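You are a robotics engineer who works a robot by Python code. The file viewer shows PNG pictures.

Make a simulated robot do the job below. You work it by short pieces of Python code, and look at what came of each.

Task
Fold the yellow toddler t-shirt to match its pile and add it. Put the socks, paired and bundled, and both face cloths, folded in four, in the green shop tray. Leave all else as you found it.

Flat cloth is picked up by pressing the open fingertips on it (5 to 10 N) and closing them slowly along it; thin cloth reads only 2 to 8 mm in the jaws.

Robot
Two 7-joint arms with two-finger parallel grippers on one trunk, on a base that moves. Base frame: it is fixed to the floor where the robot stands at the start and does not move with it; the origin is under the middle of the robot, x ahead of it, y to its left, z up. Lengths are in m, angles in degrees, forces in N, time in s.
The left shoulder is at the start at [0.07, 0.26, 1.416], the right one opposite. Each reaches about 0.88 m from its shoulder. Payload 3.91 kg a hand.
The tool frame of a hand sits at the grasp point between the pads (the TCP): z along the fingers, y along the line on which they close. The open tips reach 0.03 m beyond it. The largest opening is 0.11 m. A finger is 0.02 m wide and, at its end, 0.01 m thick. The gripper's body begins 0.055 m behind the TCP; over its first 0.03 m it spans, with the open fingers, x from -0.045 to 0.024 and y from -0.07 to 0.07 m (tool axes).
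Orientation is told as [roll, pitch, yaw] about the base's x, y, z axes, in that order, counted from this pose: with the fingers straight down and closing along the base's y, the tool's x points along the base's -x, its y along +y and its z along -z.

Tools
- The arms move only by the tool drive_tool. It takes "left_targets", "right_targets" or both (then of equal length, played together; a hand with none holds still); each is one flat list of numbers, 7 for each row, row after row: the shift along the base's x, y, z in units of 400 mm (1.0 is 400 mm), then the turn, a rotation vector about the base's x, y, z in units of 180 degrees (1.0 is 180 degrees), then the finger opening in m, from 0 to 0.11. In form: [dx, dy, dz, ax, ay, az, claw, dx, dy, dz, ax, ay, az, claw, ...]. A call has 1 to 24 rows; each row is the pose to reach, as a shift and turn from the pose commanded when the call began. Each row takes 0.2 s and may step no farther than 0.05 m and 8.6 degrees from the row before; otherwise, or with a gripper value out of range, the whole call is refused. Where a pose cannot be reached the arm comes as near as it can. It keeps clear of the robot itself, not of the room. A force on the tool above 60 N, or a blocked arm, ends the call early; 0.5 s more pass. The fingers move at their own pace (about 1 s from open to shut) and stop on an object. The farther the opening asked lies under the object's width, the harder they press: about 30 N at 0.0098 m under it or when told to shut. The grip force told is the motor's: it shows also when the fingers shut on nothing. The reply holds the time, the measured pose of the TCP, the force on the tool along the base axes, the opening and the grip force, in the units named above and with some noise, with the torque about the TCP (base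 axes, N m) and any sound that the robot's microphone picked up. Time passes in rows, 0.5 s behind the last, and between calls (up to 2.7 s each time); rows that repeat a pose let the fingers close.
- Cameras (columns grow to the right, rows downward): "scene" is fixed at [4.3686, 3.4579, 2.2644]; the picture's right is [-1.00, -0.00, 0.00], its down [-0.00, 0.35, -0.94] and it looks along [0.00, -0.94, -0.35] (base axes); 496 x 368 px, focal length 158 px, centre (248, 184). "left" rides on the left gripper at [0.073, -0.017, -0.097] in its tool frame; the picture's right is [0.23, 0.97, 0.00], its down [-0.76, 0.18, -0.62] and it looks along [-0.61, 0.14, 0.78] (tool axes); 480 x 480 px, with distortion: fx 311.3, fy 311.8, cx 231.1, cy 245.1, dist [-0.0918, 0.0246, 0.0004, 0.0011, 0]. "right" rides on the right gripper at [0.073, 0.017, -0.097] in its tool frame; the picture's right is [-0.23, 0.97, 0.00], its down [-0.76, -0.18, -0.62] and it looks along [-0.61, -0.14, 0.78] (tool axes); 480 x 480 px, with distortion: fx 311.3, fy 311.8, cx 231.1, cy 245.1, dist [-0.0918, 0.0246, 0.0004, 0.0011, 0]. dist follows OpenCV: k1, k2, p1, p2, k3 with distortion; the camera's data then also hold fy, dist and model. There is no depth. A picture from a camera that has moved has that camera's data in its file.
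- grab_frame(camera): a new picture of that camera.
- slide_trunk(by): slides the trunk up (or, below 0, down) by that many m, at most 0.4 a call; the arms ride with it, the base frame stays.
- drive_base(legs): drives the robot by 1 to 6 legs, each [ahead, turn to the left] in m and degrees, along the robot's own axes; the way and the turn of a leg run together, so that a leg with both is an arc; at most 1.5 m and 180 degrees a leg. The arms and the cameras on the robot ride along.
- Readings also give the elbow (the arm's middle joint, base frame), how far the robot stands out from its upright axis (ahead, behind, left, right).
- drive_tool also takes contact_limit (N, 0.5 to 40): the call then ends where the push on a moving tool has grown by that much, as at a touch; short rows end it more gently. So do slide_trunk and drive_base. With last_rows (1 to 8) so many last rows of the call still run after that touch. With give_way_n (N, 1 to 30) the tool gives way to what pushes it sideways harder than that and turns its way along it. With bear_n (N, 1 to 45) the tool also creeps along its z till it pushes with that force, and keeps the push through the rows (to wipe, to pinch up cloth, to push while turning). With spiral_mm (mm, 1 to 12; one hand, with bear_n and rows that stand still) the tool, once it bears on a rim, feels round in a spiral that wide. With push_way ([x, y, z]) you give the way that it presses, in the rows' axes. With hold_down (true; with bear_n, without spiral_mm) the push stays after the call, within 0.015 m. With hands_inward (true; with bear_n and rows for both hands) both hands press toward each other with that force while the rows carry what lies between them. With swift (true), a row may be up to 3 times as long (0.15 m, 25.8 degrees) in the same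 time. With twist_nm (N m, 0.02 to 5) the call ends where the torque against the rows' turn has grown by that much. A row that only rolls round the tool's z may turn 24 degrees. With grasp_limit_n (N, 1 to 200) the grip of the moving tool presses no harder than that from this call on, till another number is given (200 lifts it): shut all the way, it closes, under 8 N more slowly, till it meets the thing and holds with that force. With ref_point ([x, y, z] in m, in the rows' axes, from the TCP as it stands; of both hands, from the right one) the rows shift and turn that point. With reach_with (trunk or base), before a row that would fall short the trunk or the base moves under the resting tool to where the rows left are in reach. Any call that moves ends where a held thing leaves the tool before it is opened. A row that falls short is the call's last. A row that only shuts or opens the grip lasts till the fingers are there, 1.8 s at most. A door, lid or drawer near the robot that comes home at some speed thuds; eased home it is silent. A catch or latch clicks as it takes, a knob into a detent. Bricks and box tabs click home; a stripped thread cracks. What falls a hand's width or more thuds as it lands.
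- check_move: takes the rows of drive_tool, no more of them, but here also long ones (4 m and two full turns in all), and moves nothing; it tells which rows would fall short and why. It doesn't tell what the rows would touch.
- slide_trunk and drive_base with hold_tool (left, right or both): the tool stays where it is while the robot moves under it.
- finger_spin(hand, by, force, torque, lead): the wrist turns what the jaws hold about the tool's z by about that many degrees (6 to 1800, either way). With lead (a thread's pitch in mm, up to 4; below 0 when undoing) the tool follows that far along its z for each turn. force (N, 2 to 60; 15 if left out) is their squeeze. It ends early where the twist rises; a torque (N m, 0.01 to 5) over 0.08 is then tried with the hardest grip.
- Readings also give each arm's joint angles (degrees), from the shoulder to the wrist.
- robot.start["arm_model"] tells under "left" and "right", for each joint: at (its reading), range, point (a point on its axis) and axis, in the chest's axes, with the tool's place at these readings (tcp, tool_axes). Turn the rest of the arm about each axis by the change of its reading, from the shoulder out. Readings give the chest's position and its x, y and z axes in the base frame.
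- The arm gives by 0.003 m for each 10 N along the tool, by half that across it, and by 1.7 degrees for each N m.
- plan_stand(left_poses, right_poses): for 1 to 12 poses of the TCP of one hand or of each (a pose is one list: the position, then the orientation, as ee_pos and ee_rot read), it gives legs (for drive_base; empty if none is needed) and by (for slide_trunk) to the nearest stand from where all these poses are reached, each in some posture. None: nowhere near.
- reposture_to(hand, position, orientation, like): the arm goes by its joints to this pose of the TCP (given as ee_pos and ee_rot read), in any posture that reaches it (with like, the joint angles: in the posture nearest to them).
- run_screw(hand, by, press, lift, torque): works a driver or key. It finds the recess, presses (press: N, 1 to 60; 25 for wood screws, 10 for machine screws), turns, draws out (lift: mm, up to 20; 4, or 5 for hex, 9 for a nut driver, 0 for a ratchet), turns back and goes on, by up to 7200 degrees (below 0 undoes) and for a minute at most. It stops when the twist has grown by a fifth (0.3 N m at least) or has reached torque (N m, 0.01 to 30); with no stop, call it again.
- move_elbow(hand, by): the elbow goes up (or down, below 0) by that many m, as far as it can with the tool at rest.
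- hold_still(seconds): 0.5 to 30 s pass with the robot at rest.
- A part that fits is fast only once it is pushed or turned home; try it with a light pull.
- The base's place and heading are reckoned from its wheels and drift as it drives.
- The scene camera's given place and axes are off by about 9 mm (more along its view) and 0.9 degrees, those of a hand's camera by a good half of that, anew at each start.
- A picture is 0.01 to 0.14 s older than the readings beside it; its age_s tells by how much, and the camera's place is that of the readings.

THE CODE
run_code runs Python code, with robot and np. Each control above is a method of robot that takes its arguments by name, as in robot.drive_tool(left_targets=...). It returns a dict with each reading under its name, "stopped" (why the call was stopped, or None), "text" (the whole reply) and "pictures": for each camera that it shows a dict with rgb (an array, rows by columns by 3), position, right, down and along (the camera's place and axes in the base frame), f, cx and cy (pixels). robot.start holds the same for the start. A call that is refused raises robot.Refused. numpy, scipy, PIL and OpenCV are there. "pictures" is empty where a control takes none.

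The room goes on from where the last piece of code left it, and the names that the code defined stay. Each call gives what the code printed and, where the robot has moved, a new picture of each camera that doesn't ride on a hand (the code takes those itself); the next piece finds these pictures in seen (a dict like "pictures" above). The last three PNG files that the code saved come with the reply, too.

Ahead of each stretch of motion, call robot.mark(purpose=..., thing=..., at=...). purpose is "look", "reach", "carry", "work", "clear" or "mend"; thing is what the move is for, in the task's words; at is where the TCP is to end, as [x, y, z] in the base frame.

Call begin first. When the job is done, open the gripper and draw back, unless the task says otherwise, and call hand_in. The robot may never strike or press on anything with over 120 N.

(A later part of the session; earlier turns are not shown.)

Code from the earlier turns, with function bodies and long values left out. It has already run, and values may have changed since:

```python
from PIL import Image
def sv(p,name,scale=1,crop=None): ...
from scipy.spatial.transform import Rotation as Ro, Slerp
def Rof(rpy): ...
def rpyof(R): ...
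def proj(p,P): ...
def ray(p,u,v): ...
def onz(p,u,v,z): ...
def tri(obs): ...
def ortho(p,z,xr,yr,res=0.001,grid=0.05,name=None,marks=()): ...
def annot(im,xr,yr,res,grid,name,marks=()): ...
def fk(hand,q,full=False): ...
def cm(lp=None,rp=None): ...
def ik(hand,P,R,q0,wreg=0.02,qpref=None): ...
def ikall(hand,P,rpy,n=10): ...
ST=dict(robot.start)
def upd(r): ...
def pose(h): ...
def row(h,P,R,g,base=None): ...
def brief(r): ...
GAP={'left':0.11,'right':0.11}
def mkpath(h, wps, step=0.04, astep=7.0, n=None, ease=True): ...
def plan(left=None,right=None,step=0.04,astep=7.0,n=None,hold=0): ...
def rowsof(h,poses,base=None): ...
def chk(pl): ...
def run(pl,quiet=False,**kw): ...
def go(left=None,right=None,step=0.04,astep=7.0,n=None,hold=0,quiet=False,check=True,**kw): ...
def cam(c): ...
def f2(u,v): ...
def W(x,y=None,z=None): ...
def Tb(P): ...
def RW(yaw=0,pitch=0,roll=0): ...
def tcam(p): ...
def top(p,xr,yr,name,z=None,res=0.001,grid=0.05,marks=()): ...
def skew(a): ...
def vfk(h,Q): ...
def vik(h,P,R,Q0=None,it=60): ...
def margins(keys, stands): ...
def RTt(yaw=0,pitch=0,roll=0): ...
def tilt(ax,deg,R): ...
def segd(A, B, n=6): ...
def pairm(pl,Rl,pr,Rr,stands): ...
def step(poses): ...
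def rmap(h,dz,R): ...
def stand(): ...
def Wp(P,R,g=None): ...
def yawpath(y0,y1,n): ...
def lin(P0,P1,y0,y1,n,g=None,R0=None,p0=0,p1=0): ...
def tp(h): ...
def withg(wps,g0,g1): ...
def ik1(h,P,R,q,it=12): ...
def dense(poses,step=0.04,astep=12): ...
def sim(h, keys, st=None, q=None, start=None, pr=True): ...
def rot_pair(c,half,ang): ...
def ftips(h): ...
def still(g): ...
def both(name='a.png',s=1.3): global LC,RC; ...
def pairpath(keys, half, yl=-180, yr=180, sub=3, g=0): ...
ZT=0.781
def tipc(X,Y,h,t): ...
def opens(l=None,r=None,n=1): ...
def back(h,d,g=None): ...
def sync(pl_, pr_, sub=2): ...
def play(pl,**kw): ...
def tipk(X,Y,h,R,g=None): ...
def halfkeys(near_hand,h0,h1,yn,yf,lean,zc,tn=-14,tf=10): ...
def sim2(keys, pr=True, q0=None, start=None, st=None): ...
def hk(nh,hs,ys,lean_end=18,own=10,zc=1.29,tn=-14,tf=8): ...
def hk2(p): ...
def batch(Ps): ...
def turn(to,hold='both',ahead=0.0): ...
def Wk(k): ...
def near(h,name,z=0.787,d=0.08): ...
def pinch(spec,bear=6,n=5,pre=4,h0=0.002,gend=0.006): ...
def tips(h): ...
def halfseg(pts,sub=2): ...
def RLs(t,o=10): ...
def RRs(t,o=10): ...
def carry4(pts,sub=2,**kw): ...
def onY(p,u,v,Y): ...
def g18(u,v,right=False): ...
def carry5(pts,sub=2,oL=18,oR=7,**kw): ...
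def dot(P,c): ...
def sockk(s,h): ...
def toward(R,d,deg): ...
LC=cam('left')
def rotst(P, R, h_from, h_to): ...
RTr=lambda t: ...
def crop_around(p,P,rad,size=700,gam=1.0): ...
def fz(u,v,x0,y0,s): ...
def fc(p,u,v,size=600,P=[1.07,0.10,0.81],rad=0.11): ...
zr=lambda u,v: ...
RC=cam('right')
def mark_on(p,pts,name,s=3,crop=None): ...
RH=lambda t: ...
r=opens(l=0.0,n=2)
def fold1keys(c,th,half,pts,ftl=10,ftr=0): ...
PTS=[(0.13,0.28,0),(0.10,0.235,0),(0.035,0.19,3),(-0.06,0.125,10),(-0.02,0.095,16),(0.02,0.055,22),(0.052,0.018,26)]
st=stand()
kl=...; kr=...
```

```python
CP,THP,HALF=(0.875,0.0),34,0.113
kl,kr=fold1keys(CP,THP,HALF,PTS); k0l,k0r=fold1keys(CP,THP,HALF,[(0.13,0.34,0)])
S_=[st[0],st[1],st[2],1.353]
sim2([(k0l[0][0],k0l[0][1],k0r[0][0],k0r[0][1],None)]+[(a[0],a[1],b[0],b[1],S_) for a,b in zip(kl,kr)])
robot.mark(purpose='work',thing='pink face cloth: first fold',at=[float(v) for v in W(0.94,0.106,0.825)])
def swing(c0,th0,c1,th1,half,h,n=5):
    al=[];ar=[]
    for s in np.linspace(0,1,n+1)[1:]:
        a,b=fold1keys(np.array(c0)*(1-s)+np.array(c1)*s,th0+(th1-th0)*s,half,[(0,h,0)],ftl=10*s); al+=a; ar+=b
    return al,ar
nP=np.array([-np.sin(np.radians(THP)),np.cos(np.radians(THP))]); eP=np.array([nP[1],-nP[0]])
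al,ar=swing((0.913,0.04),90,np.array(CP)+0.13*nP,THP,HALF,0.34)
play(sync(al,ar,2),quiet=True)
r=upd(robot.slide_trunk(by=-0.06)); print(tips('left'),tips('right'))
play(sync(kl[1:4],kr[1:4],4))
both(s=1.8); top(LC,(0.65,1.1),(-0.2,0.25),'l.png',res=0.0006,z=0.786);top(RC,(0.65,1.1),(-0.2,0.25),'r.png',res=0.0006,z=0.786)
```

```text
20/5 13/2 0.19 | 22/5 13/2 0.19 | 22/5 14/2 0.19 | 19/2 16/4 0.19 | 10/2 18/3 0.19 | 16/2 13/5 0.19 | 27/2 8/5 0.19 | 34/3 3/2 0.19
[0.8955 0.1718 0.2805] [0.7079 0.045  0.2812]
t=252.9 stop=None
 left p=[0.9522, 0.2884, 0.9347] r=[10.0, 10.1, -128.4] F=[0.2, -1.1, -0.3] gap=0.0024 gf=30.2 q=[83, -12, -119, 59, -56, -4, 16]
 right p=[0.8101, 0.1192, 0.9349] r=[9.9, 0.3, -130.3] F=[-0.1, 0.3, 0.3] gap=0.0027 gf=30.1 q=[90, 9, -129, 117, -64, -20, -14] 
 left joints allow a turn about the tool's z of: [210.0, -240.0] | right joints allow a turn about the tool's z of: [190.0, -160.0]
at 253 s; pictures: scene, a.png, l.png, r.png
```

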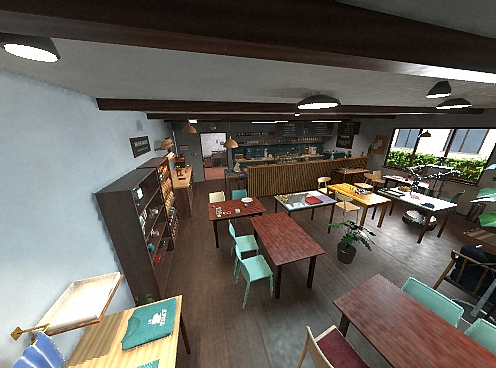

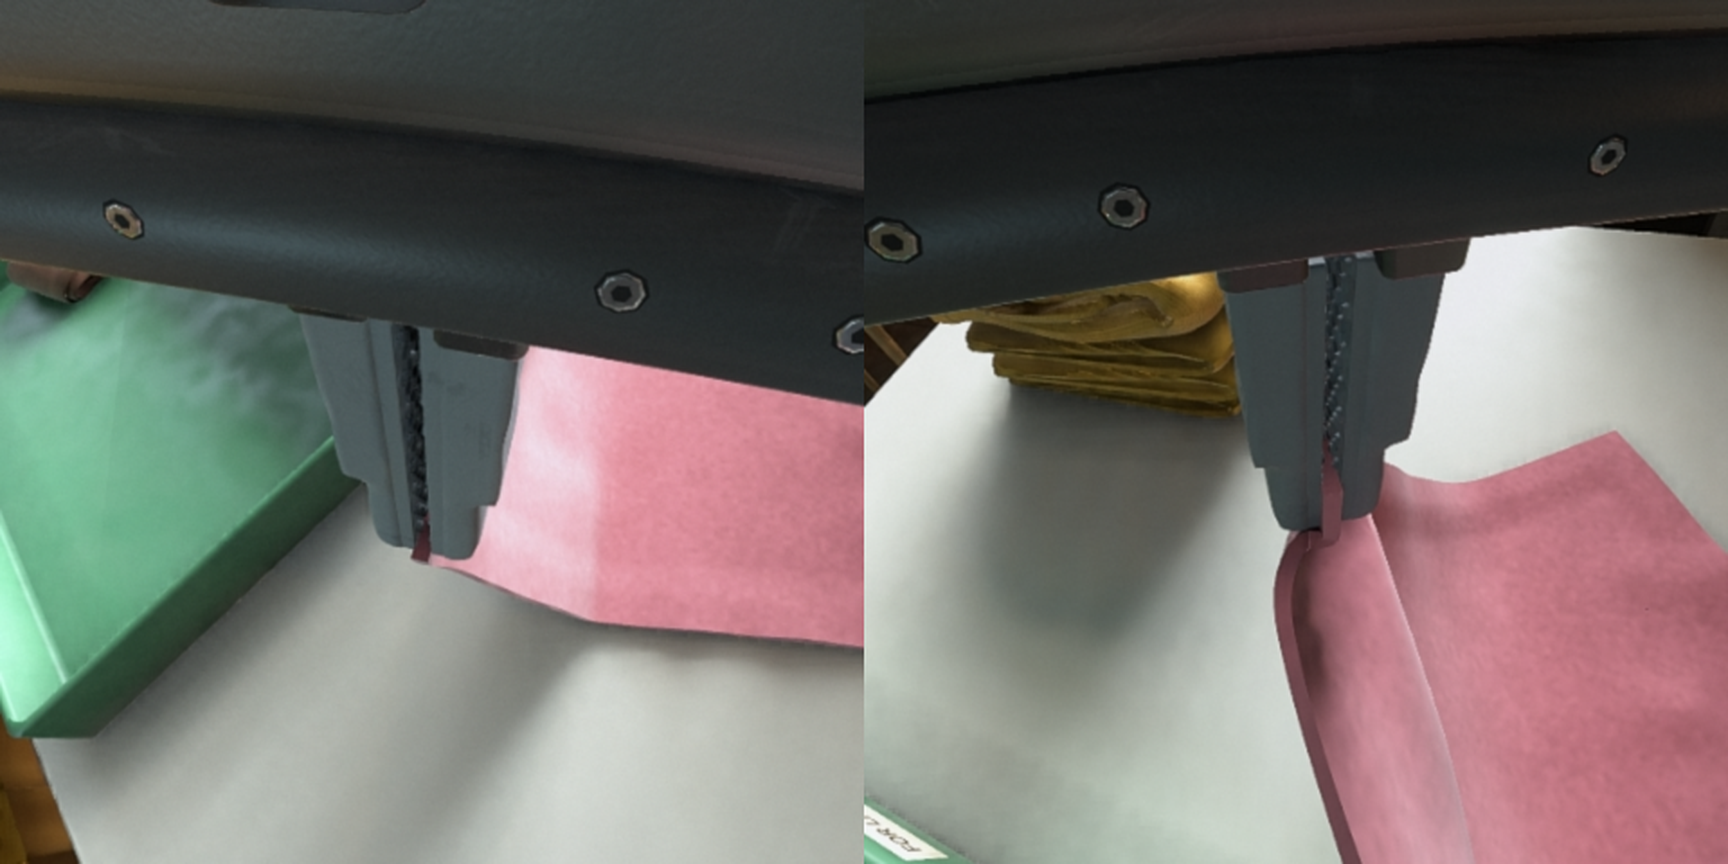

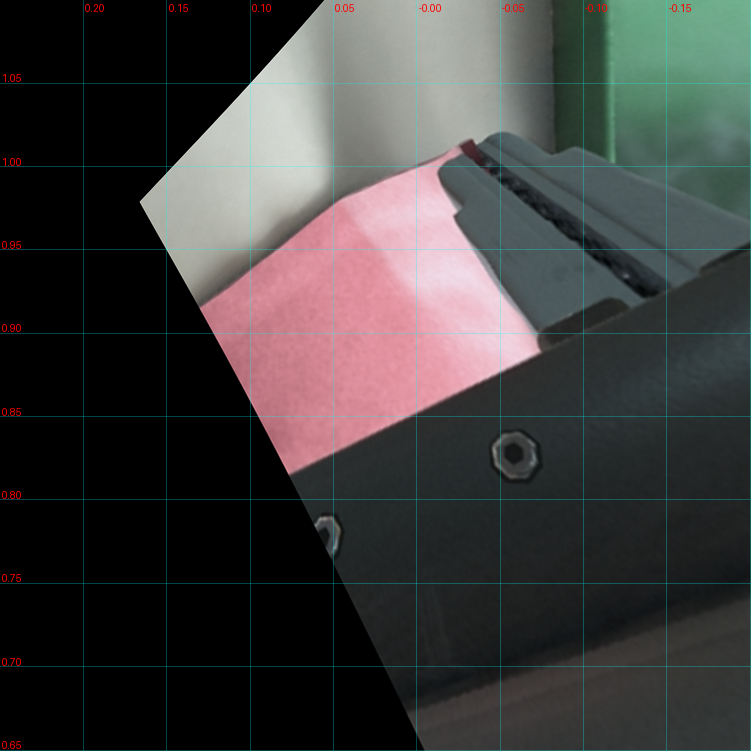

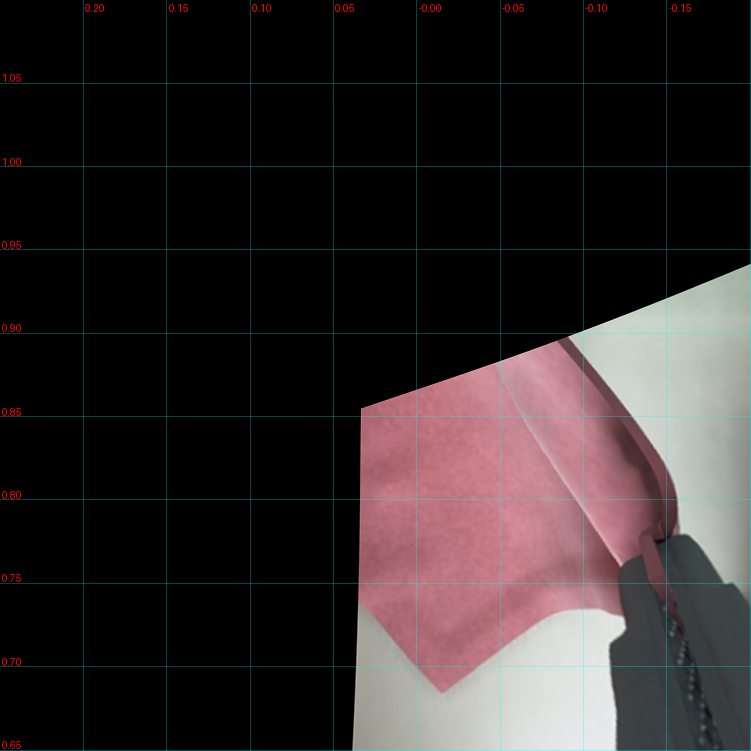

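```python
def fk1(pts,de=-0.008,dn=0.008):
    kl=[];kr=[]
    for i,(s,h,lL,lR) in enumerate(pts):
        w=(i+1)/len(pts); a=np.array(CP)+(HALF+de*w)*eP+(s+dn*w)*nP; b=np.array(CP)+(-HALF+de*w)*eP+s*nP
        kl.append(tipk(*a,h,toward(toward(RTt(THP-180),eP,10*(1-w)),-nP,lL))); kr.append(tipk(*b,h,toward(RTt(THP+180),-nP,lR)))
    return kl,kr
for lR in(26,22,18,14,10):
    kl,kr=fk1([(-0.025,0.12,15,10),(0.02,0.087,20,0.6*lR),(0.062,0.047,25,0.85*lR),(0.092,0.018,28,lR)]); pl=sync(kl,kr,3)
    if 'every row' in chk(pl): break
print(lR); play(pl)
def topE(p,c,th,name,d=0.2,z=0.787,res=0.0005,marks=()):
    # top view in the cloth's own axes: up = along th, left = across
    q=tcam(p); Rz=Ro.from_euler('z',-th,degrees=True).as_matrix(); o=np.array([c[0],c[1],0.])
    q['position']=Rz@(q['position']-o)
    for k in('right','down','along'): q[k]=Rz@q[k]
    return ortho(q,z,(-d,d),(-d,d),res,0.025,name,[Rz@(np.array(m)-o) for m in marks])
both(s=1.8); topE(LC,CP,THP,'l.png',marks=ftips('left'));topE(RC,CP,THP,'r.png',marks=ftips('right'))
```

```text
22
t=255.7 stop=None
 left p=[0.8208, 0.3954, 0.8257] r=[28.1, 0.1, -130.1] F=[-0.2, -0.5, 0.0] gap=0.0024 gf=29.9 q=[70, 22, -124, 89, -18, -18, -4]
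 right p=[0.6842, 0.216, 0.8268] r=[22.1, -0.5, -129.8] F=[0.2, 0.0, 1.1] gap=0.0027 gf=29.9 q=[68, -22, -134, 89, -79, -21, 2] 
 left joints allow a turn about the tool's z of: [180.0, -260.0] | right joints allow a turn about the tool's z of: [170.0, -10.0]
at 256 s; pictures: scene, a.png, l.png, r.png
```

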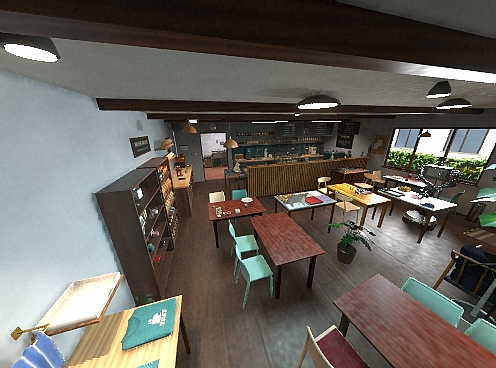

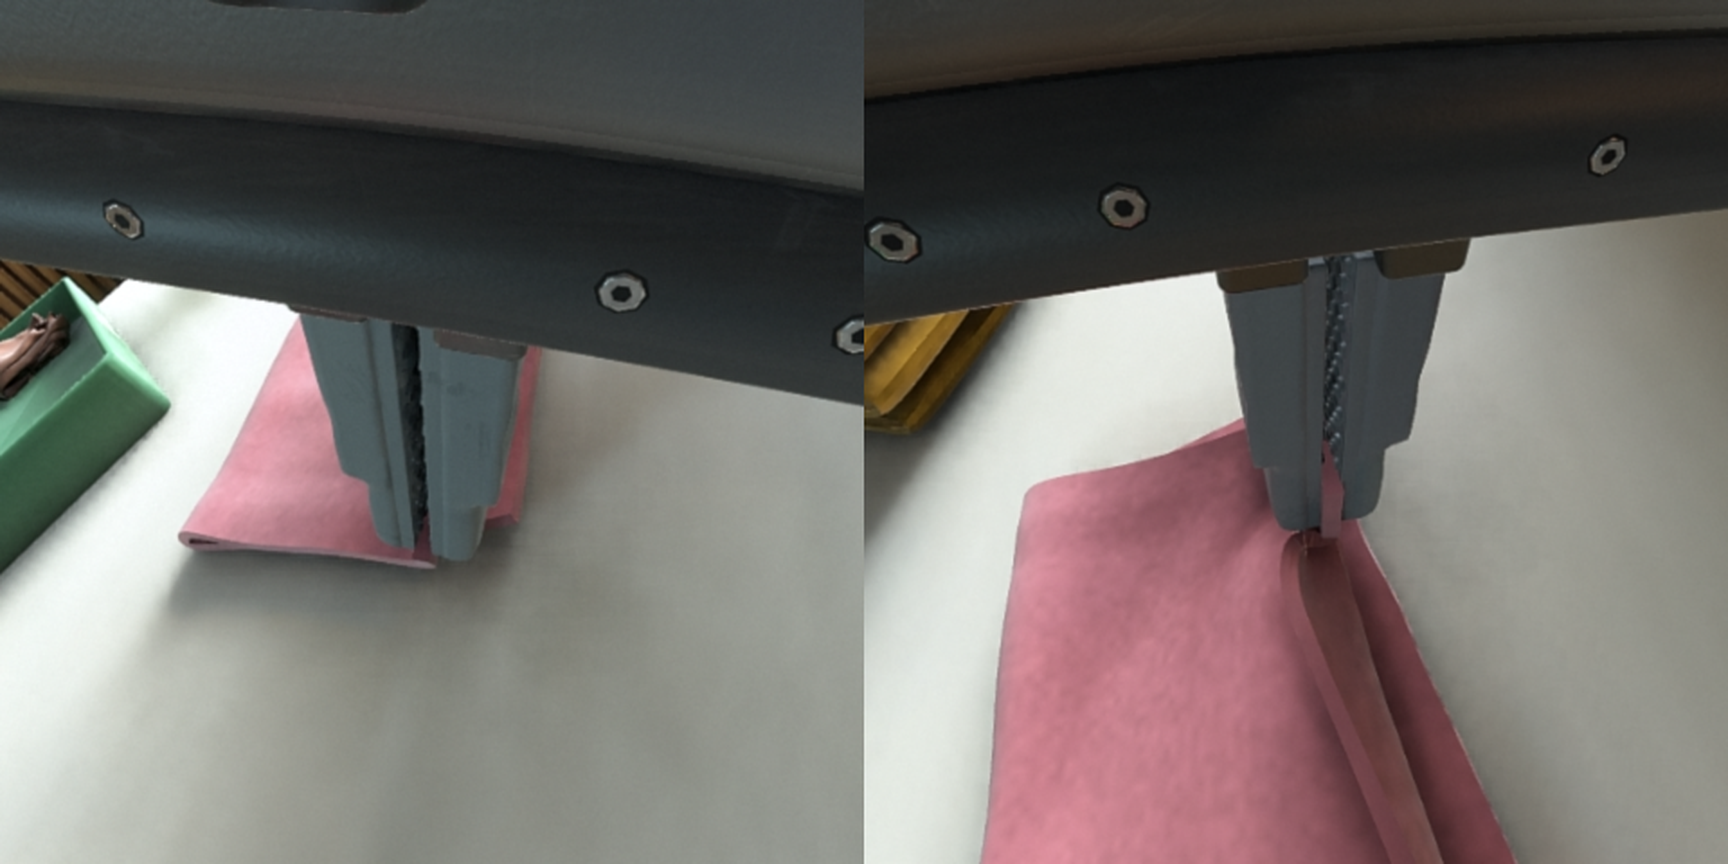

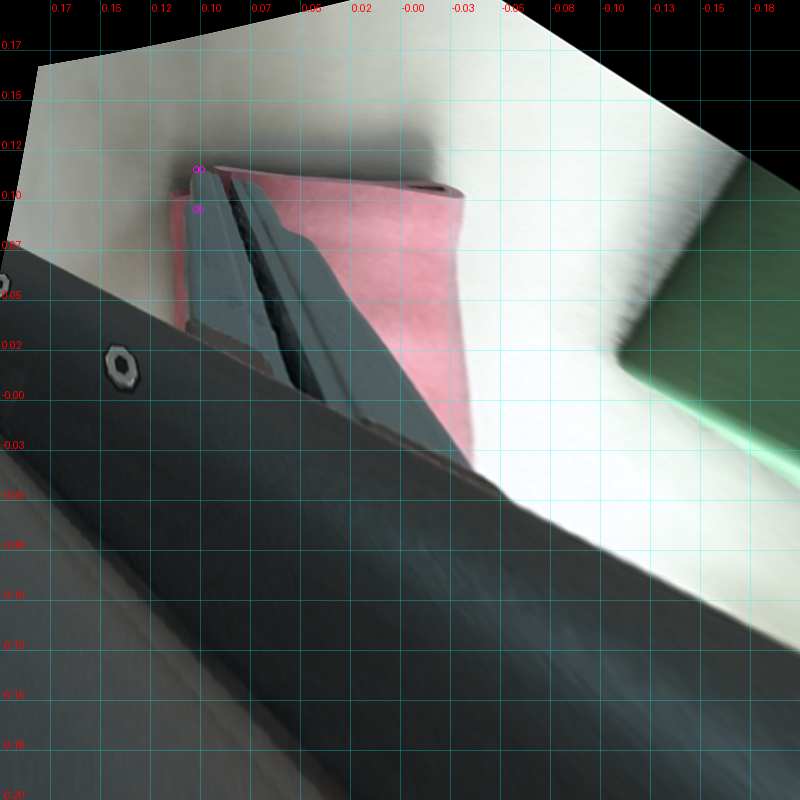

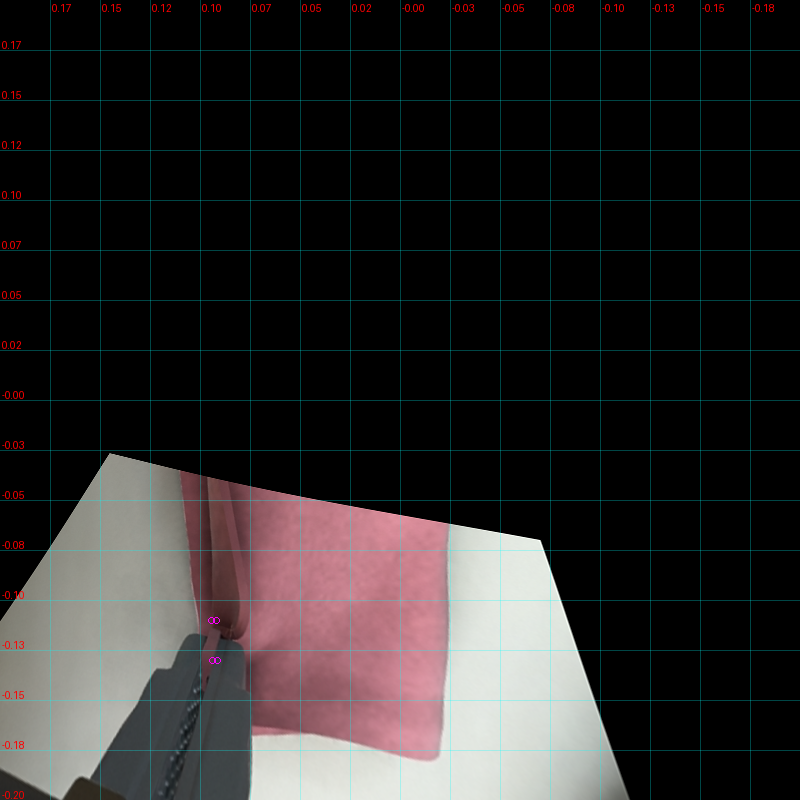

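```python
print(stand()); print(tips('left'), tips('right')); print(tp('left'), tp('right')); print(GAP)
both('s1.png',1.8)
```

```text
[0.407 0.026 4.    1.354]
[0.9059 0.1421 0.0182] [0.7234 0.0096 0.018 ]
(array([0.89799061, 0.15383973, 0.8257    ]), array([[ 0.83001102,  0.49131962,  0.26398246],
       [ 0.55774426, -0.73263464, -0.39008694],
       [ 0.00174533,  0.47101116, -0.88212552]])) (array([0.71723292, 0.01904145, 0.8268    ]), array([[ 0.82704908,  0.52350176,  0.20478214],
       [ 0.56206198, -0.76446844, -0.31571244],
       [-0.00872654,  0.37620994, -0.92649335]]))
{'left': 0.0, 'right': 0.0}
at 256 s; pictures: s1.png
```

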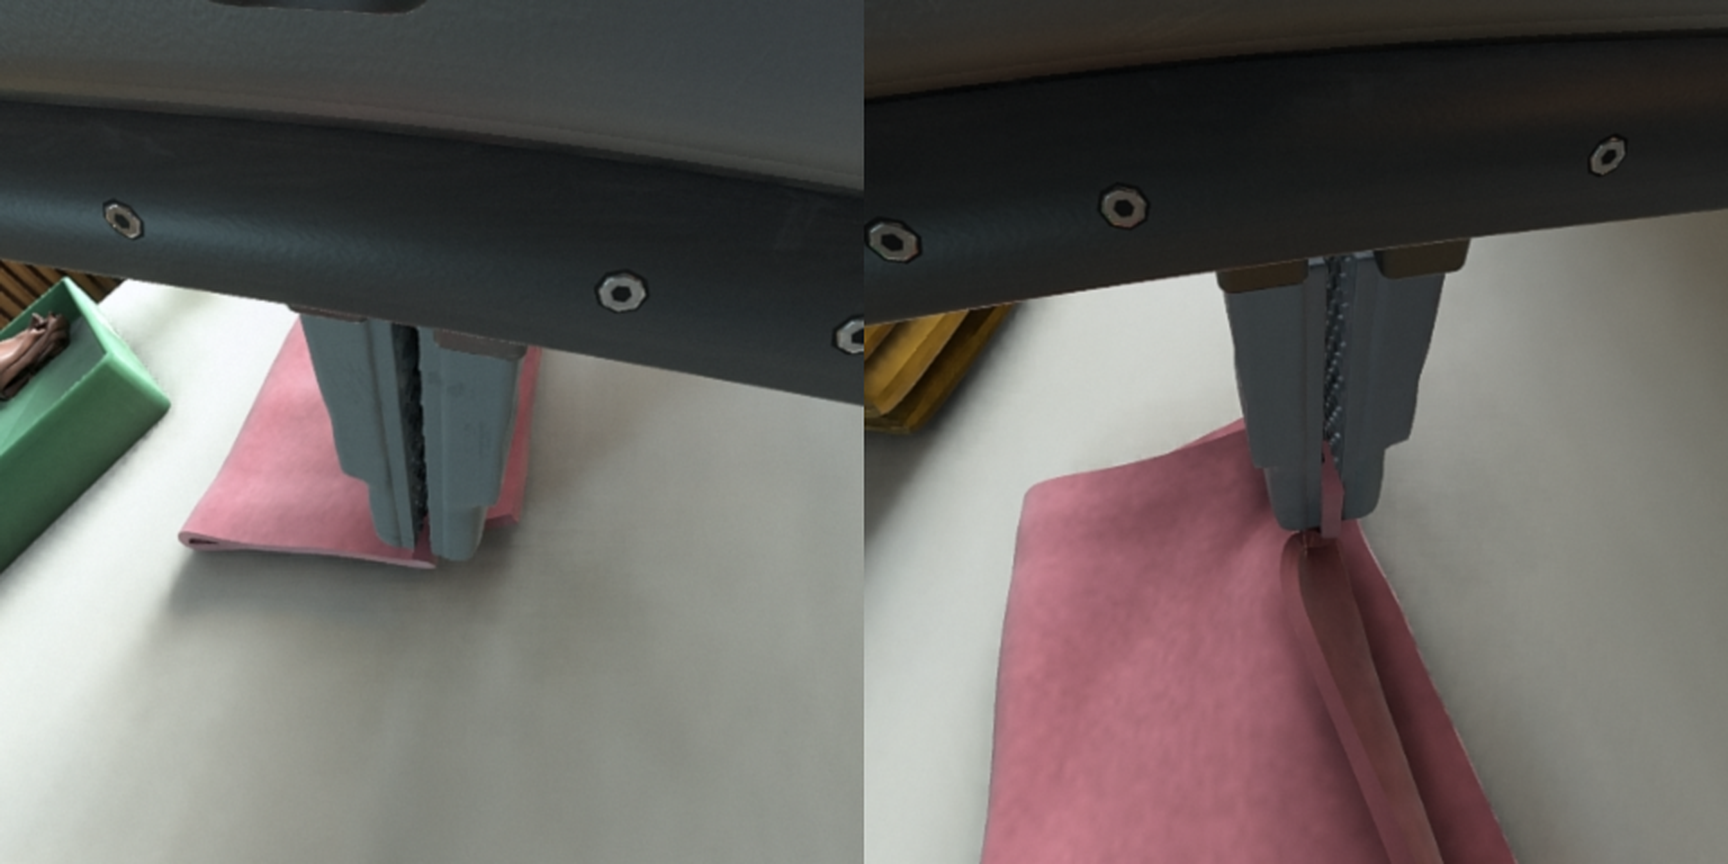

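```python
def EN(e,n,c=None,th=None):
    c=CP if c is None else c; th=THP if th is None else th
    ee=np.array([np.cos(np.radians(th)),np.sin(np.radians(th))]); nn=np.array([-ee[1],ee[0]])
    return np.array(c)+e*ee+n*nn
def RL2(lean=12,fw=0,th=None):
    th=THP if th is None else th; ee=np.array([np.cos(np.radians(th)),np.sin(np.radians(th))]); nn=np.array([-ee[1],ee[0]])
    return toward(toward(RTt(th-90),ee,fw),-nn,lean)
def RR2(lean=12,fw=0,th=None):
    th=THP if th is None else th; ee=np.array([np.cos(np.radians(th)),np.sin(np.radians(th))]); nn=np.array([-ee[1],ee[0]])
    return toward(toward(RTt(th+90),ee,fw),nn,lean)
st0=stand()
for dz,hd in [(0,4),(-0.07,4),(-0.07,14),(-0.07,24),(0,24),(-0.04,30)]:
    st1=st0+[0,0,hd-4,dz]
    a=tipk(*EN(0.105,0.125),0.06,tp('left')[1]); b=tipk(*EN(-0.121,0.11),0.06,tp('right')[1])
    a2=tipk(*EN(0.10,0.11),0.15,RL2(12,0)); b2=tipk(*EN(0.08,-0.03),0.15,RR2(12,0))
    a3=tipk(*EN(0.10,0.095),0.0,RL2(12,5)); b3=tipk(*EN(0.10,-0.012),0.0,RR2(12,5))
    a4=tipk(*EN(-0.02,0.095),0.12,RL2(12,15)); b4=tipk(*EN(-0.02,-0.012),0.12,RR2(12,15))
    a5=tipk(*EN(-0.16,0.095),0.02,RL2(12,25)); b5=tipk(*EN(-0.16,-0.012),0.02,RR2(12,25))
    print(dz,hd); sim2([(a[0],a[1],b[0],b[1],None),(a2[0],a2[1],b2[0],b2[1],None),(a2[0],a2[1],b2[0],b2[1],st1),(a3[0],a3[1],b3[0],b3[1],None),(a4[0],a4[1],b4[0],b4[1],None),(a5[0],a5[1],b5[0],b5[1],None)])
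print(EN(0.107,0.115),EN(0.107,-0.027),EN(-0.172,0.098),EN(-0.172,-0.027))
```

```text
0 4
27/3 -9/2 0.23 | 21/5 2/2 0.15 | 23/5 26/5 0.21 | 27/5 20/2 0.18 | 12/5 28/2 0.17 | -9/2 26/4 0.17
-0.07 4
27/3 -9/2 0.23 | 21/5 2/2 0.15 | 19/5 22/5 0.21 | 24/5 24/2 0.18 | 12/7 27/4 0.17 | -9/2 14/4 0.17
-0.07 14
27/3 -9/2 0.23 | 21/5 2/2 0.15 | 21/5 23/5 0.21 | 24/2 27/5 0.18 | 8/2 18/4 0.17 | -9/2 8/4 0.17
-0.07 24
27/3 -9/2 0.23 | 21/5 2/2 0.15 | 17/2 24/5 0.21 | 11/2 28/5 0.18 | 2/2 9/4 0.17 | -9/2 3/4 0.18
0 24
27/3 -9/2 0.23 | 21/5 2/2 0.15 | 16/2 26/5 0.21 | 9/2 32/3 0.18 | 5/2 18/4 0.17 | -9/2 15/4 0.17
-0.04 30
27/3 -9/2 0.23 | 21/5 2/2 0.15 | 8/2 26/5 0.21 | 3/2 30/5 0.18 | 0/2 9/4 0.17 | -9/2 6/4 0.19
[0.89939984 0.15517296] [0.97880523 0.03744963] [ 0.67760463 -0.0149355 ] [ 0.74750375 -0.11856519]
at 256 s; pictures: none, as the robot has not moved
```

```python
for dz,hd,lL,lR,fw in [(0,-4,12,12,25),(0,-10,12,12,25),(0,4,20,6,15),(0,-4,20,6,20),(0,-4,18,8,15),(0,4,24,4,20),(0,-8,18,8,20)]:
    st1=st0+[0,0,hd-4,dz]
    a=tipk(*EN(0.105,0.125),0.06,tp('left')[1]); b=tipk(*EN(-0.121,0.10),0.06,tp('right')[1])
    a2=tipk(*EN(0.10,0.11),0.15,RL2(12,0)); b2=tipk(*EN(0.08,-0.03),0.15,RR2(12,0))
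    a3=tipk(*EN(0.10,0.095),0.0,RL2(12,5)); b3=tipk(*EN(0.10,-0.012),0.0,RR2(12,5))
    a4=tipk(*EN(-0.02,0.095),0.12,RL2(lL,10)); b4=tipk(*EN(-0.02,-0.012),0.12,RR2(lR,10))
    a5=tipk(*EN(-0.16,0.095),0.02,RL2(lL,fw)); b5=tipk(*EN(-0.16,-0.012),0.02,RR2(lR,fw))
    print(dz,hd,lL,lR,fw); sim2([(a[0],a[1],b[0],b[1],None),(a2[0],a2[1],b2[0],b2[1],None),(a2[0],a2[1],b2[0],b2[1],st1),(a3[0],a3[1],b3[0],b3[1],None),(a4[0],a4[1],b4[0],b4[1],None),(a5[0],a5[1],b5[0],b5[1],None)])
print(ST['right_joint angles'],ST['left_joint angles'])
print([ (j['range']) for j in robot.start['arm_model']['right']['joints']] if 'joints' in robot.start['arm_model']['right'] else robot.start['arm_model']['right'].keys())
```

```text
0 -4 12 12 25
27/3 -9/2 0.23 | 21/5 3/2 0.16 | 23/5 15/2 0.21 | 28/5 2/2 0.18 | 14/5 14/2 0.17 | -9/2 30/4 0.17
0 -10 12 12 25
27/3 -9/2 0.23 | 21/5 3/2 0.16 | 23/5 3/2 0.21 | 29/5 -9/2 0.20 | 12/7 1/2 0.17 | -9/2 31/2 0.17
0 4 20 6 15
27/3 -9/2 0.23 | 21/5 3/2 0.16 | 23/5 26/5 0.21 | 27/5 20/2 0.18 | 17/5 25/5 0.18 | 3/5 27/4 0.18
0 -4 20 6 20
27/3 -9/2 0.23 | 21/5 3/2 0.16 | 23/5 15/2 0.21 | 28/5 2/2 0.18 | 15/5 13/2 0.18 | -9/5 29/5 0.18
0 -4 18 8 15
27/3 -9/2 0.23 | 21/5 3/2 0.16 | 23/5 15/2 0.21 | 28/5 2/2 0.18 | 15/5 13/2 0.18 | -9/5 29/5 0.18
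0 4 24 4 20
27/3 -9/2 0.23 | 21/5 3/2 0.16 | 23/5 26/5 0.21 | 27/5 20/2 0.18 | 19/5 24/5 0.18 | -9/5 25/4 0.18
0 -8 18 8 20
27/3 -9/2 0.23 | 21/5 3/2 0.16 | 23/5 8/2 0.21 | 29/5 -9/2 0.19 | 14/5 5/2 0.18 | -9/5 30/5 0.18
[67.5, -22.5, -133.5, 89.4, -78.9, -20.9, 1.6] [69.9, 22.4, -123.8, 89.0, -18.5, -18.4, -3.9]
dict_keys(['at', 'range', 'point', 'axis', 'slides', 'tcp', 'tool_axes'])
at 256 s; pictures: none, as the robot has not moved
```

```python
def RL2(lean=12,fw=0,th=None,dy=0):
    th=THP if th is None else th; ee=np.array([np.cos(np.radians(th)),np.sin(np.radians(th))]); nn=np.array([-ee[1],ee[0]])
    return toward(toward(RTt(th-90+dy),ee,fw),-nn,lean)
for dz,hd,lL,lR,fw,dy in [(0,4,20,8,15,-15),(0,4,20,8,20,-20),(0,4,24,6,20,-15),(0,4,16,8,15,-20),(0,4,22,6,15,-10),(0,4,22,6,10,0)]:
    st1=st0+[0,0,hd-4,dz]
    a=tipk(*EN(0.105,0.125),0.06,tp('left')[1]); b=tipk(*EN(-0.121,0.092),0.06,toward(RTt(205),-nP,12))
    a2=tipk(*EN(0.10,0.11),0.15,RL2(12,0,dy=dy)); b2=tipk(*EN(0.08,-0.03),0.15,RR2(12,0))
    a3=tipk(*EN(0.10,0.095),0.0,RL2(12,5,dy=dy)); b3=tipk(*EN(0.10,-0.012),0.0,RR2(12,5))
    a4=tipk(*EN(-0.02,0.095),0.12,RL2(lL,10,dy=dy)); b4=tipk(*EN(-0.02,-0.012),0.12,RR2(lR,10))
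    a5=tipk(*EN(-0.155,0.088),0.02,RL2(lL,fw,dy=dy)); b5=tipk(*EN(-0.155,-0.017),0.02,RR2(lR,fw))
    print(dz,hd,lL,lR,fw,dy); sim2([(a[0],a[1],b[0],b[1],None),(a2[0],a2[1],b2[0],b2[1],None),(a2[0],a2[1],b2[0],b2[1],st1),(a3[0],a3[1],b3[0],b3[1],None),(a4[0],a4[1],b4[0],b4[1],None),(a5[0],a5[1],b5[0],b5[1],None)])
print(robot.start['arm_model']['left']['range'],robot.start['arm_model']['right']['range'])
```

```text
0 4 20 8 15 -15
27/3 4/2 0.23 | 21/5 13/2 0.18 | 23/5 25/5 0.21 | 27/5 20/2 0.18 | 17/5 27/2 0.18 | 6/5 28/4 0.18
0 4 20 8 20 -20
27/3 4/2 0.23 | 22/5 13/2 0.18 | 24/5 25/5 0.21 | 27/5 20/2 0.18 | 17/5 27/2 0.18 | 0/5 26/4 0.18
0 4 24 6 20 -15
27/3 4/2 0.23 | 21/5 13/2 0.18 | 23/5 25/5 0.21 | 27/5 20/2 0.18 | 20/5 25/5 0.18 | -9/5 26/4 0.18
0 4 16 8 15 -20
27/3 4/2 0.23 | 22/5 13/2 0.18 | 24/5 25/5 0.21 | 27/5 20/2 0.18 | 16/5 27/2 0.17 | 4/2 28/4 0.17
0 4 22 6 15 -10
27/3 4/2 0.23 | 21/5 13/2 0.18 | 23/5 25/5 0.21 | 27/5 20/2 0.18 | 18/5 25/5 0.18 | 6/5 28/4 0.18
0 4 22 6 10 0
27/3 4/2 0.23 | 21/5 13/2 0.18 | 23/5 25/5 0.21 | 27/5 20/2 0.18 | 18/5 25/5 0.18 | 16/5 27/5 0.18
[[-66.0, 170.0], [-23.0, 147.0], [-147.0, 147.0], [2.0, 144.0], [-84.0, 84.0], [-115.0, 115.0], [-172.0, 172.0]] [[-66.0, 170.0], [-23.0, 147.0], [-147.0, 147.0], [2.0, 144.0], [-84.0, 84.0], [-115.0, 115.0], [-172.0, 172.0]]
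at 256 s; pictures: none, as the robot has not moved
```

```python
robot.mark(purpose='work',thing='pink face cloth (first fold, set edge on edge)',at=[float(x) for x in W(tp('left')[0]+np.r_[0.007*nP,0])])
PL,RL=tp('left'); PR,RR=tp('right')
go([Wp(PL+np.r_[0.007*nP,-0.003],RL,0)],None,quiet=True)
robot.mark(purpose='clear',thing='pink face cloth',at=[float(x) for x in W(tipk(*EN(0.105,0.125),0.06,RL)[0])])
opens(0.018,0.018,1)
a=tipk(*EN(0.107,0.128),0.055,RL,0.022); b=tipk(*EN(-0.121,0.100),0.06,toward(RTt(205),-nP,12),0.022)
go([Wk(a)],[Wk(b)],quiet=True)
both('s1.png',1.8); print(tips('left'),tips('right'))
```

```text
[0.8919 0.1657 0.0554] [0.7195 0.0156 0.0596]
at 258 s; pictures: scene, s1.png
```

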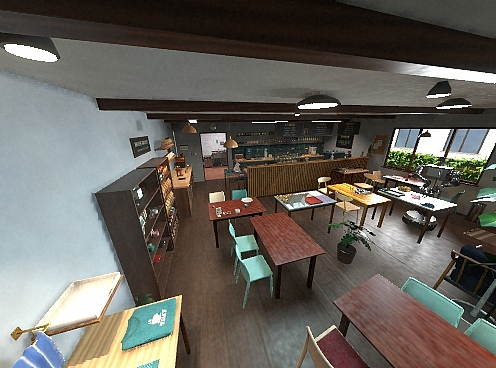

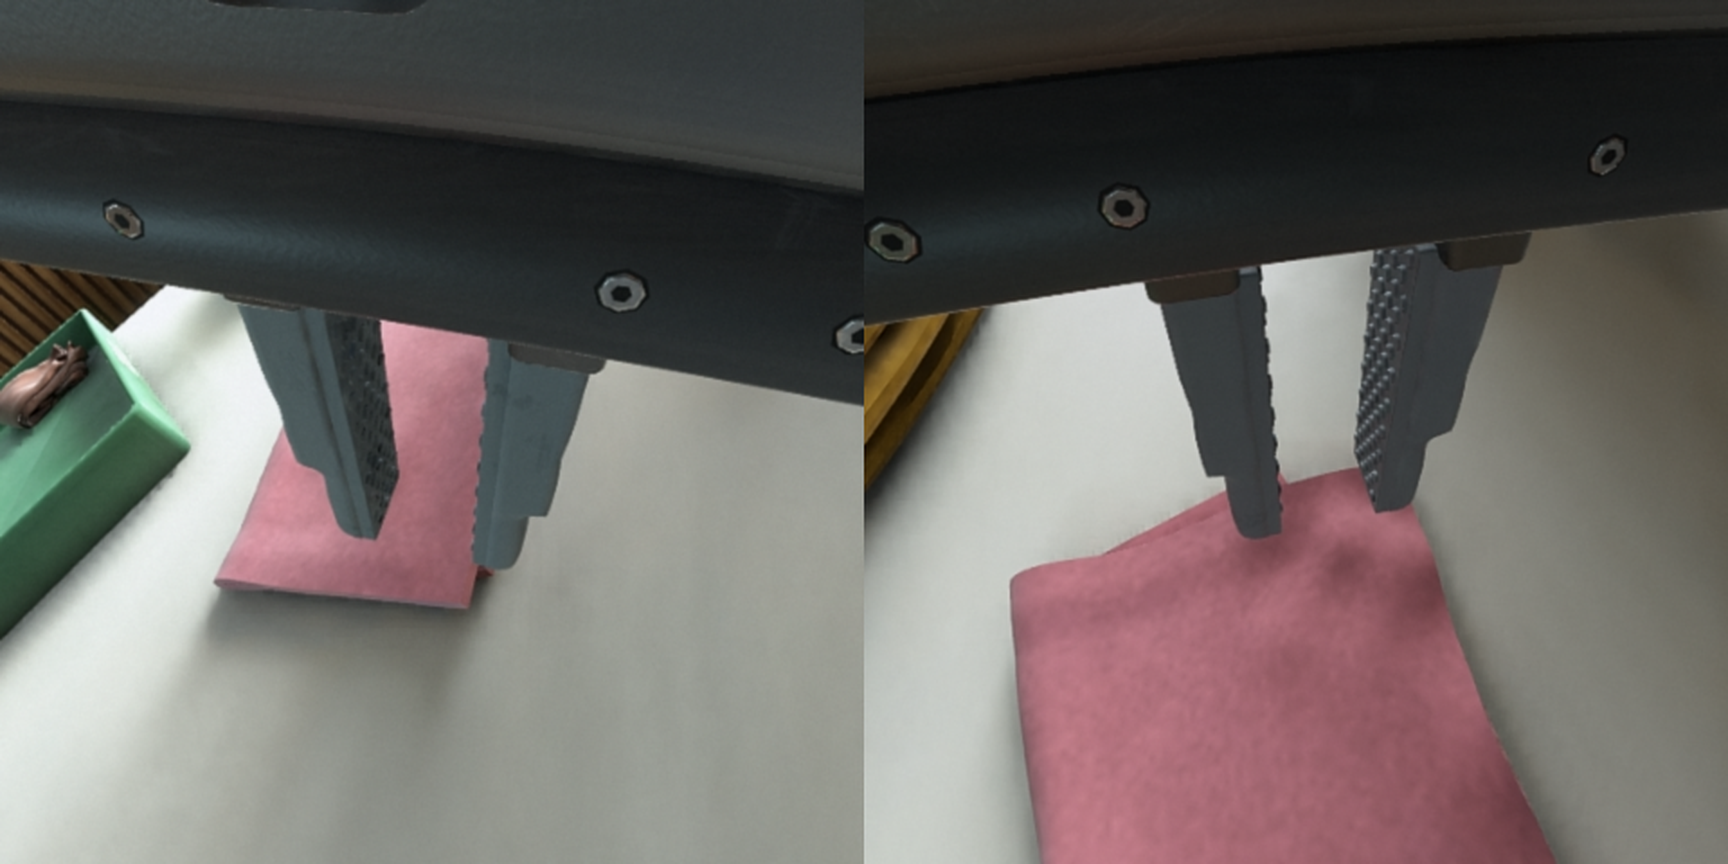

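```python
topE(LC,EN(0.05,0.05),THP,'l0.png',d=0.12,z=0.789,res=0.0004); topE(RC,EN(-0.1,0.05),THP,'r0.png',d=0.12,z=0.789,res=0.0004)
a1=tipk(*EN(0.11,0.135),0.10,toward(RTt(-105),-nP,18),0.035); b1=tipk(*EN(-0.04,0.02),0.12,RTt(170),0.035)
a2=tipk(*EN(0.105,0.12),0.12,RL2(12,3,dy=-3),0.045); b2=tipk(*EN(0.085,-0.03),0.12,RR2(12,3),0.045)
robot.mark(purpose='reach',thing='pink face cloth (far end, second fold)',at=[float(x) for x in W(a2[0])])
go([Wk(a1),Wk(a2)],[Wk(b1),Wk(b2)],quiet=True)
both('s1.png',1.8); print(tips('left'),tips('right'))
topE(LC,EN(0.0,0.04),THP,'l1.png',d=0.2,z=0.789); topE(RC,EN(0.0,0.04),THP,'r1.png',d=0.2,z=0.789)
I=[Image.open(x) for x in('l0.png','r0.png')]; Image.fromarray(np.hstack([np.array(i) for i in I])).save('a0.png')
I=[Image.open(x) for x in('l1.png','r1.png')]; Image.fromarray(np.hstack([np.array(i) for i in I])).save('a1.png')
both('s1.png',1.8)
```

```text
[0.8953 0.1581 0.1195] [0.9617 0.0223 0.1194]
at 262 s; pictures: scene, a0.png, a1.png, s1.png
```

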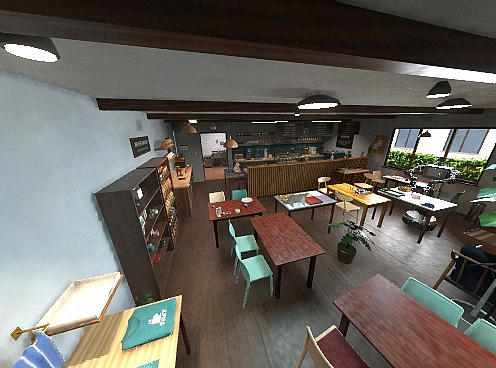

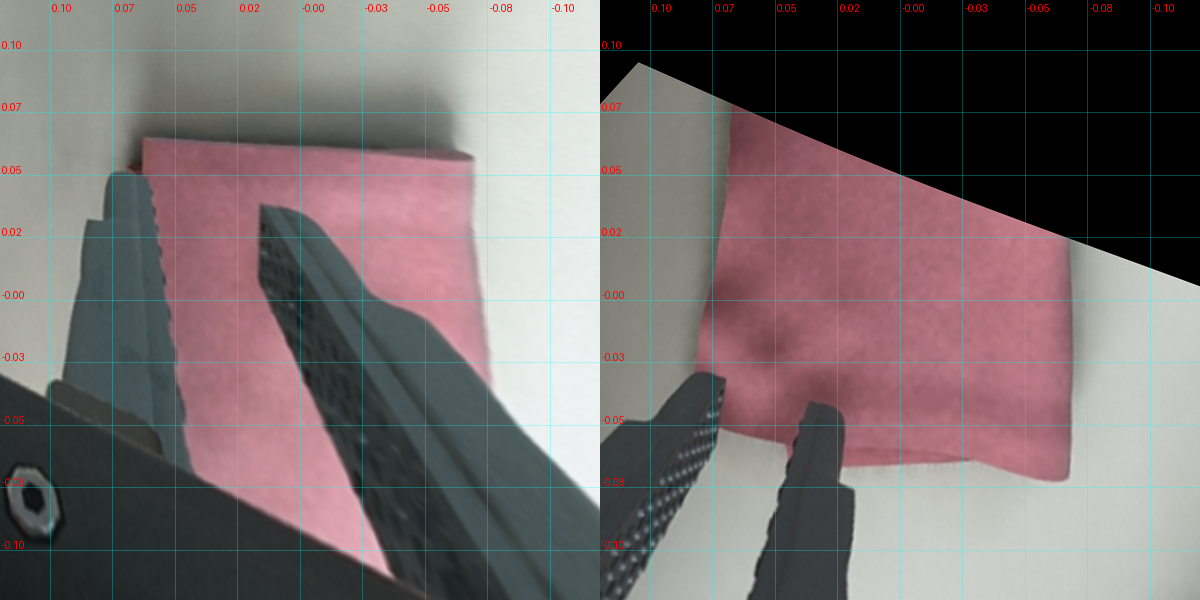

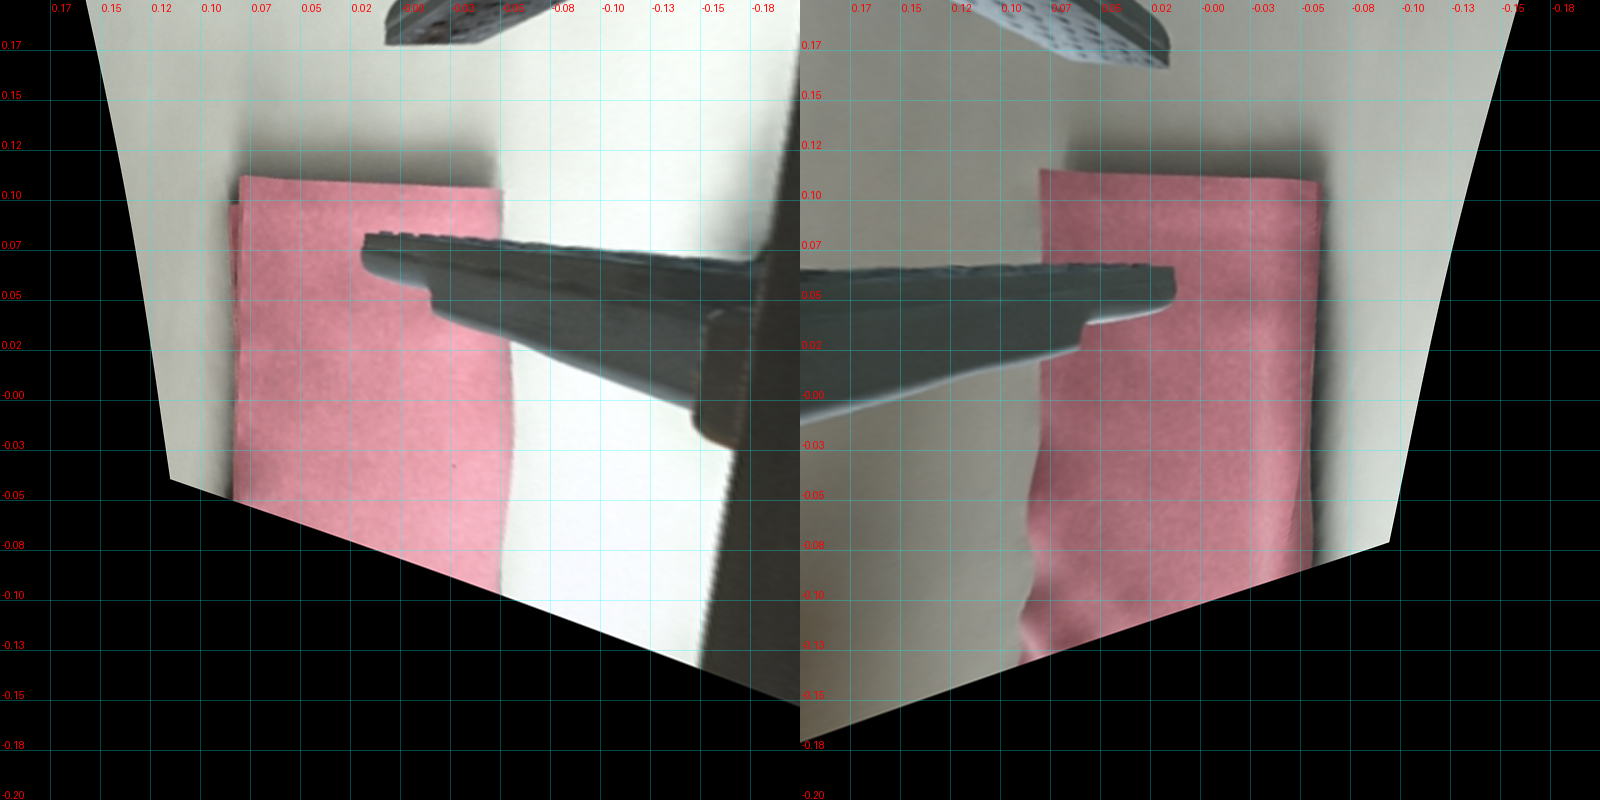

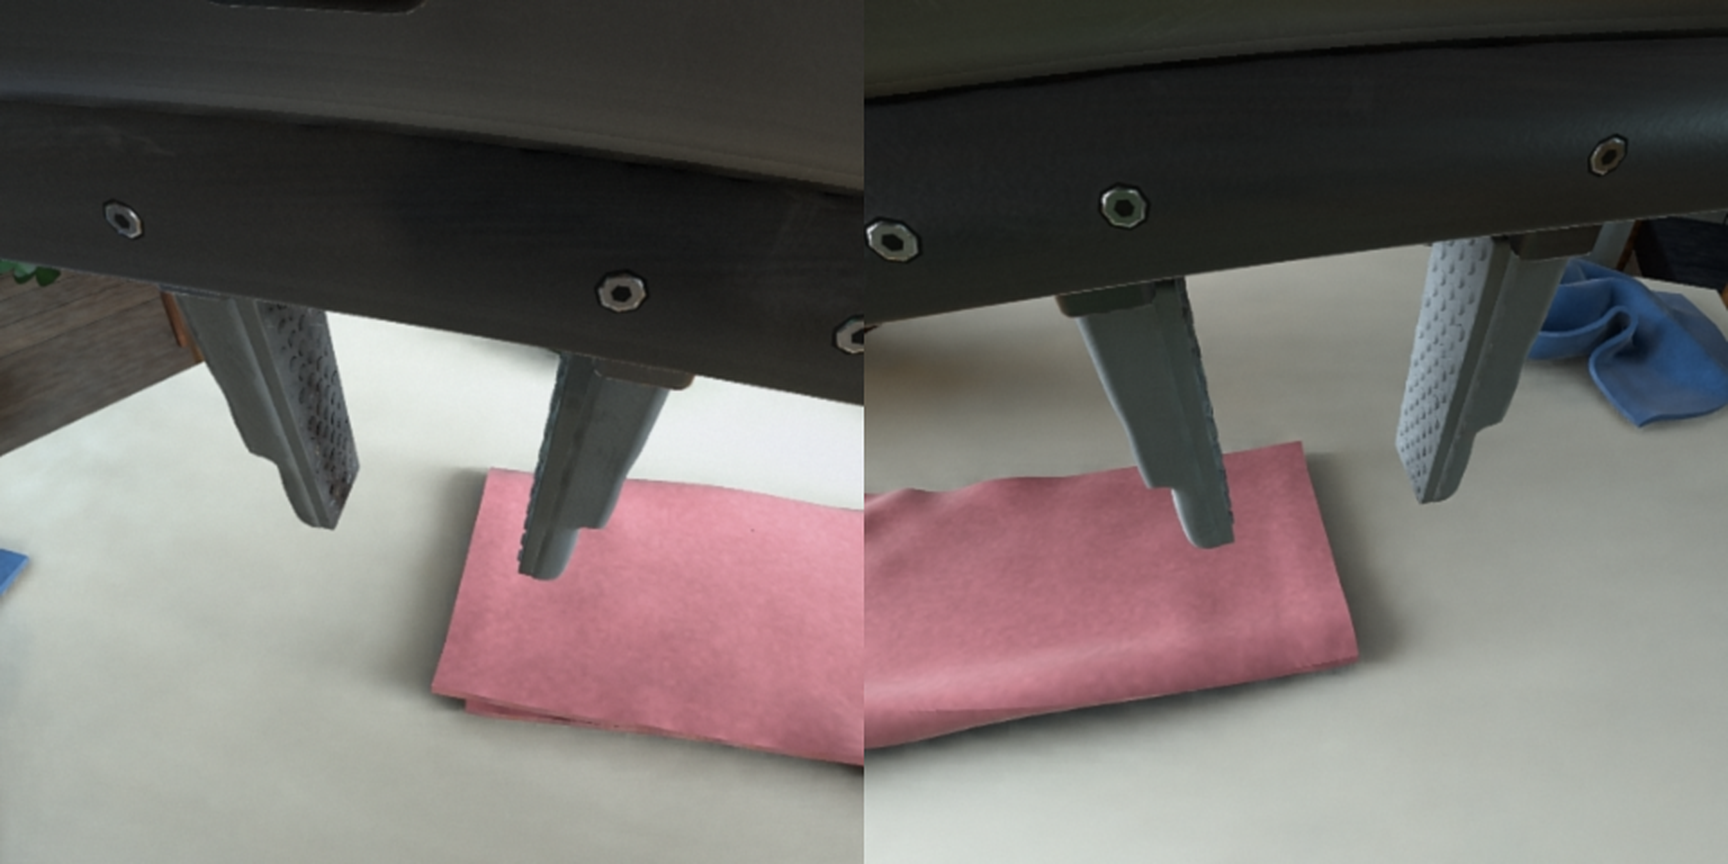

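```python
sv(np.rot90(RC['rgb'],2),'z1.png',5,crop=(0,300,300,440))
sv(np.rot90(LC['rgb'],2),'z2.png',5,crop=(220,340,480,450))
def toEN(P,c=None,th=None):
    c=CP if c is None else c; th=THP if th is None else th
    ee=np.array([np.cos(np.radians(th)),np.sin(np.radians(th))]); nn=np.array([-ee[1],ee[0]]); d=np.array(P[:2])-c
    return np.round([d@ee,d@nn,P[2]-ZT],4)
for l,r in [((432,690),(1301,441)),((490,467),(1357,657))]:
    X,e=tri([(LC,*g18(*l)),(RC,*g18(*r,True))]); print(toEN(Tb(X)),e)
print(toEN(Tb(onz(LC,*g18(465,711),ZT+0.003))))
```

```text
[0.1139 0.1194 0.0082] [array([2.7, 0.9]), array([ 1.9, -0.4])]
[ 0.1076 -0.0166  0.0032] [array([1.7, 0.5]), array([ 2.3, -0.5])]
[0.0979 0.1234 0.003 ]
at 262 s; pictures: z1.png, z2.png
```

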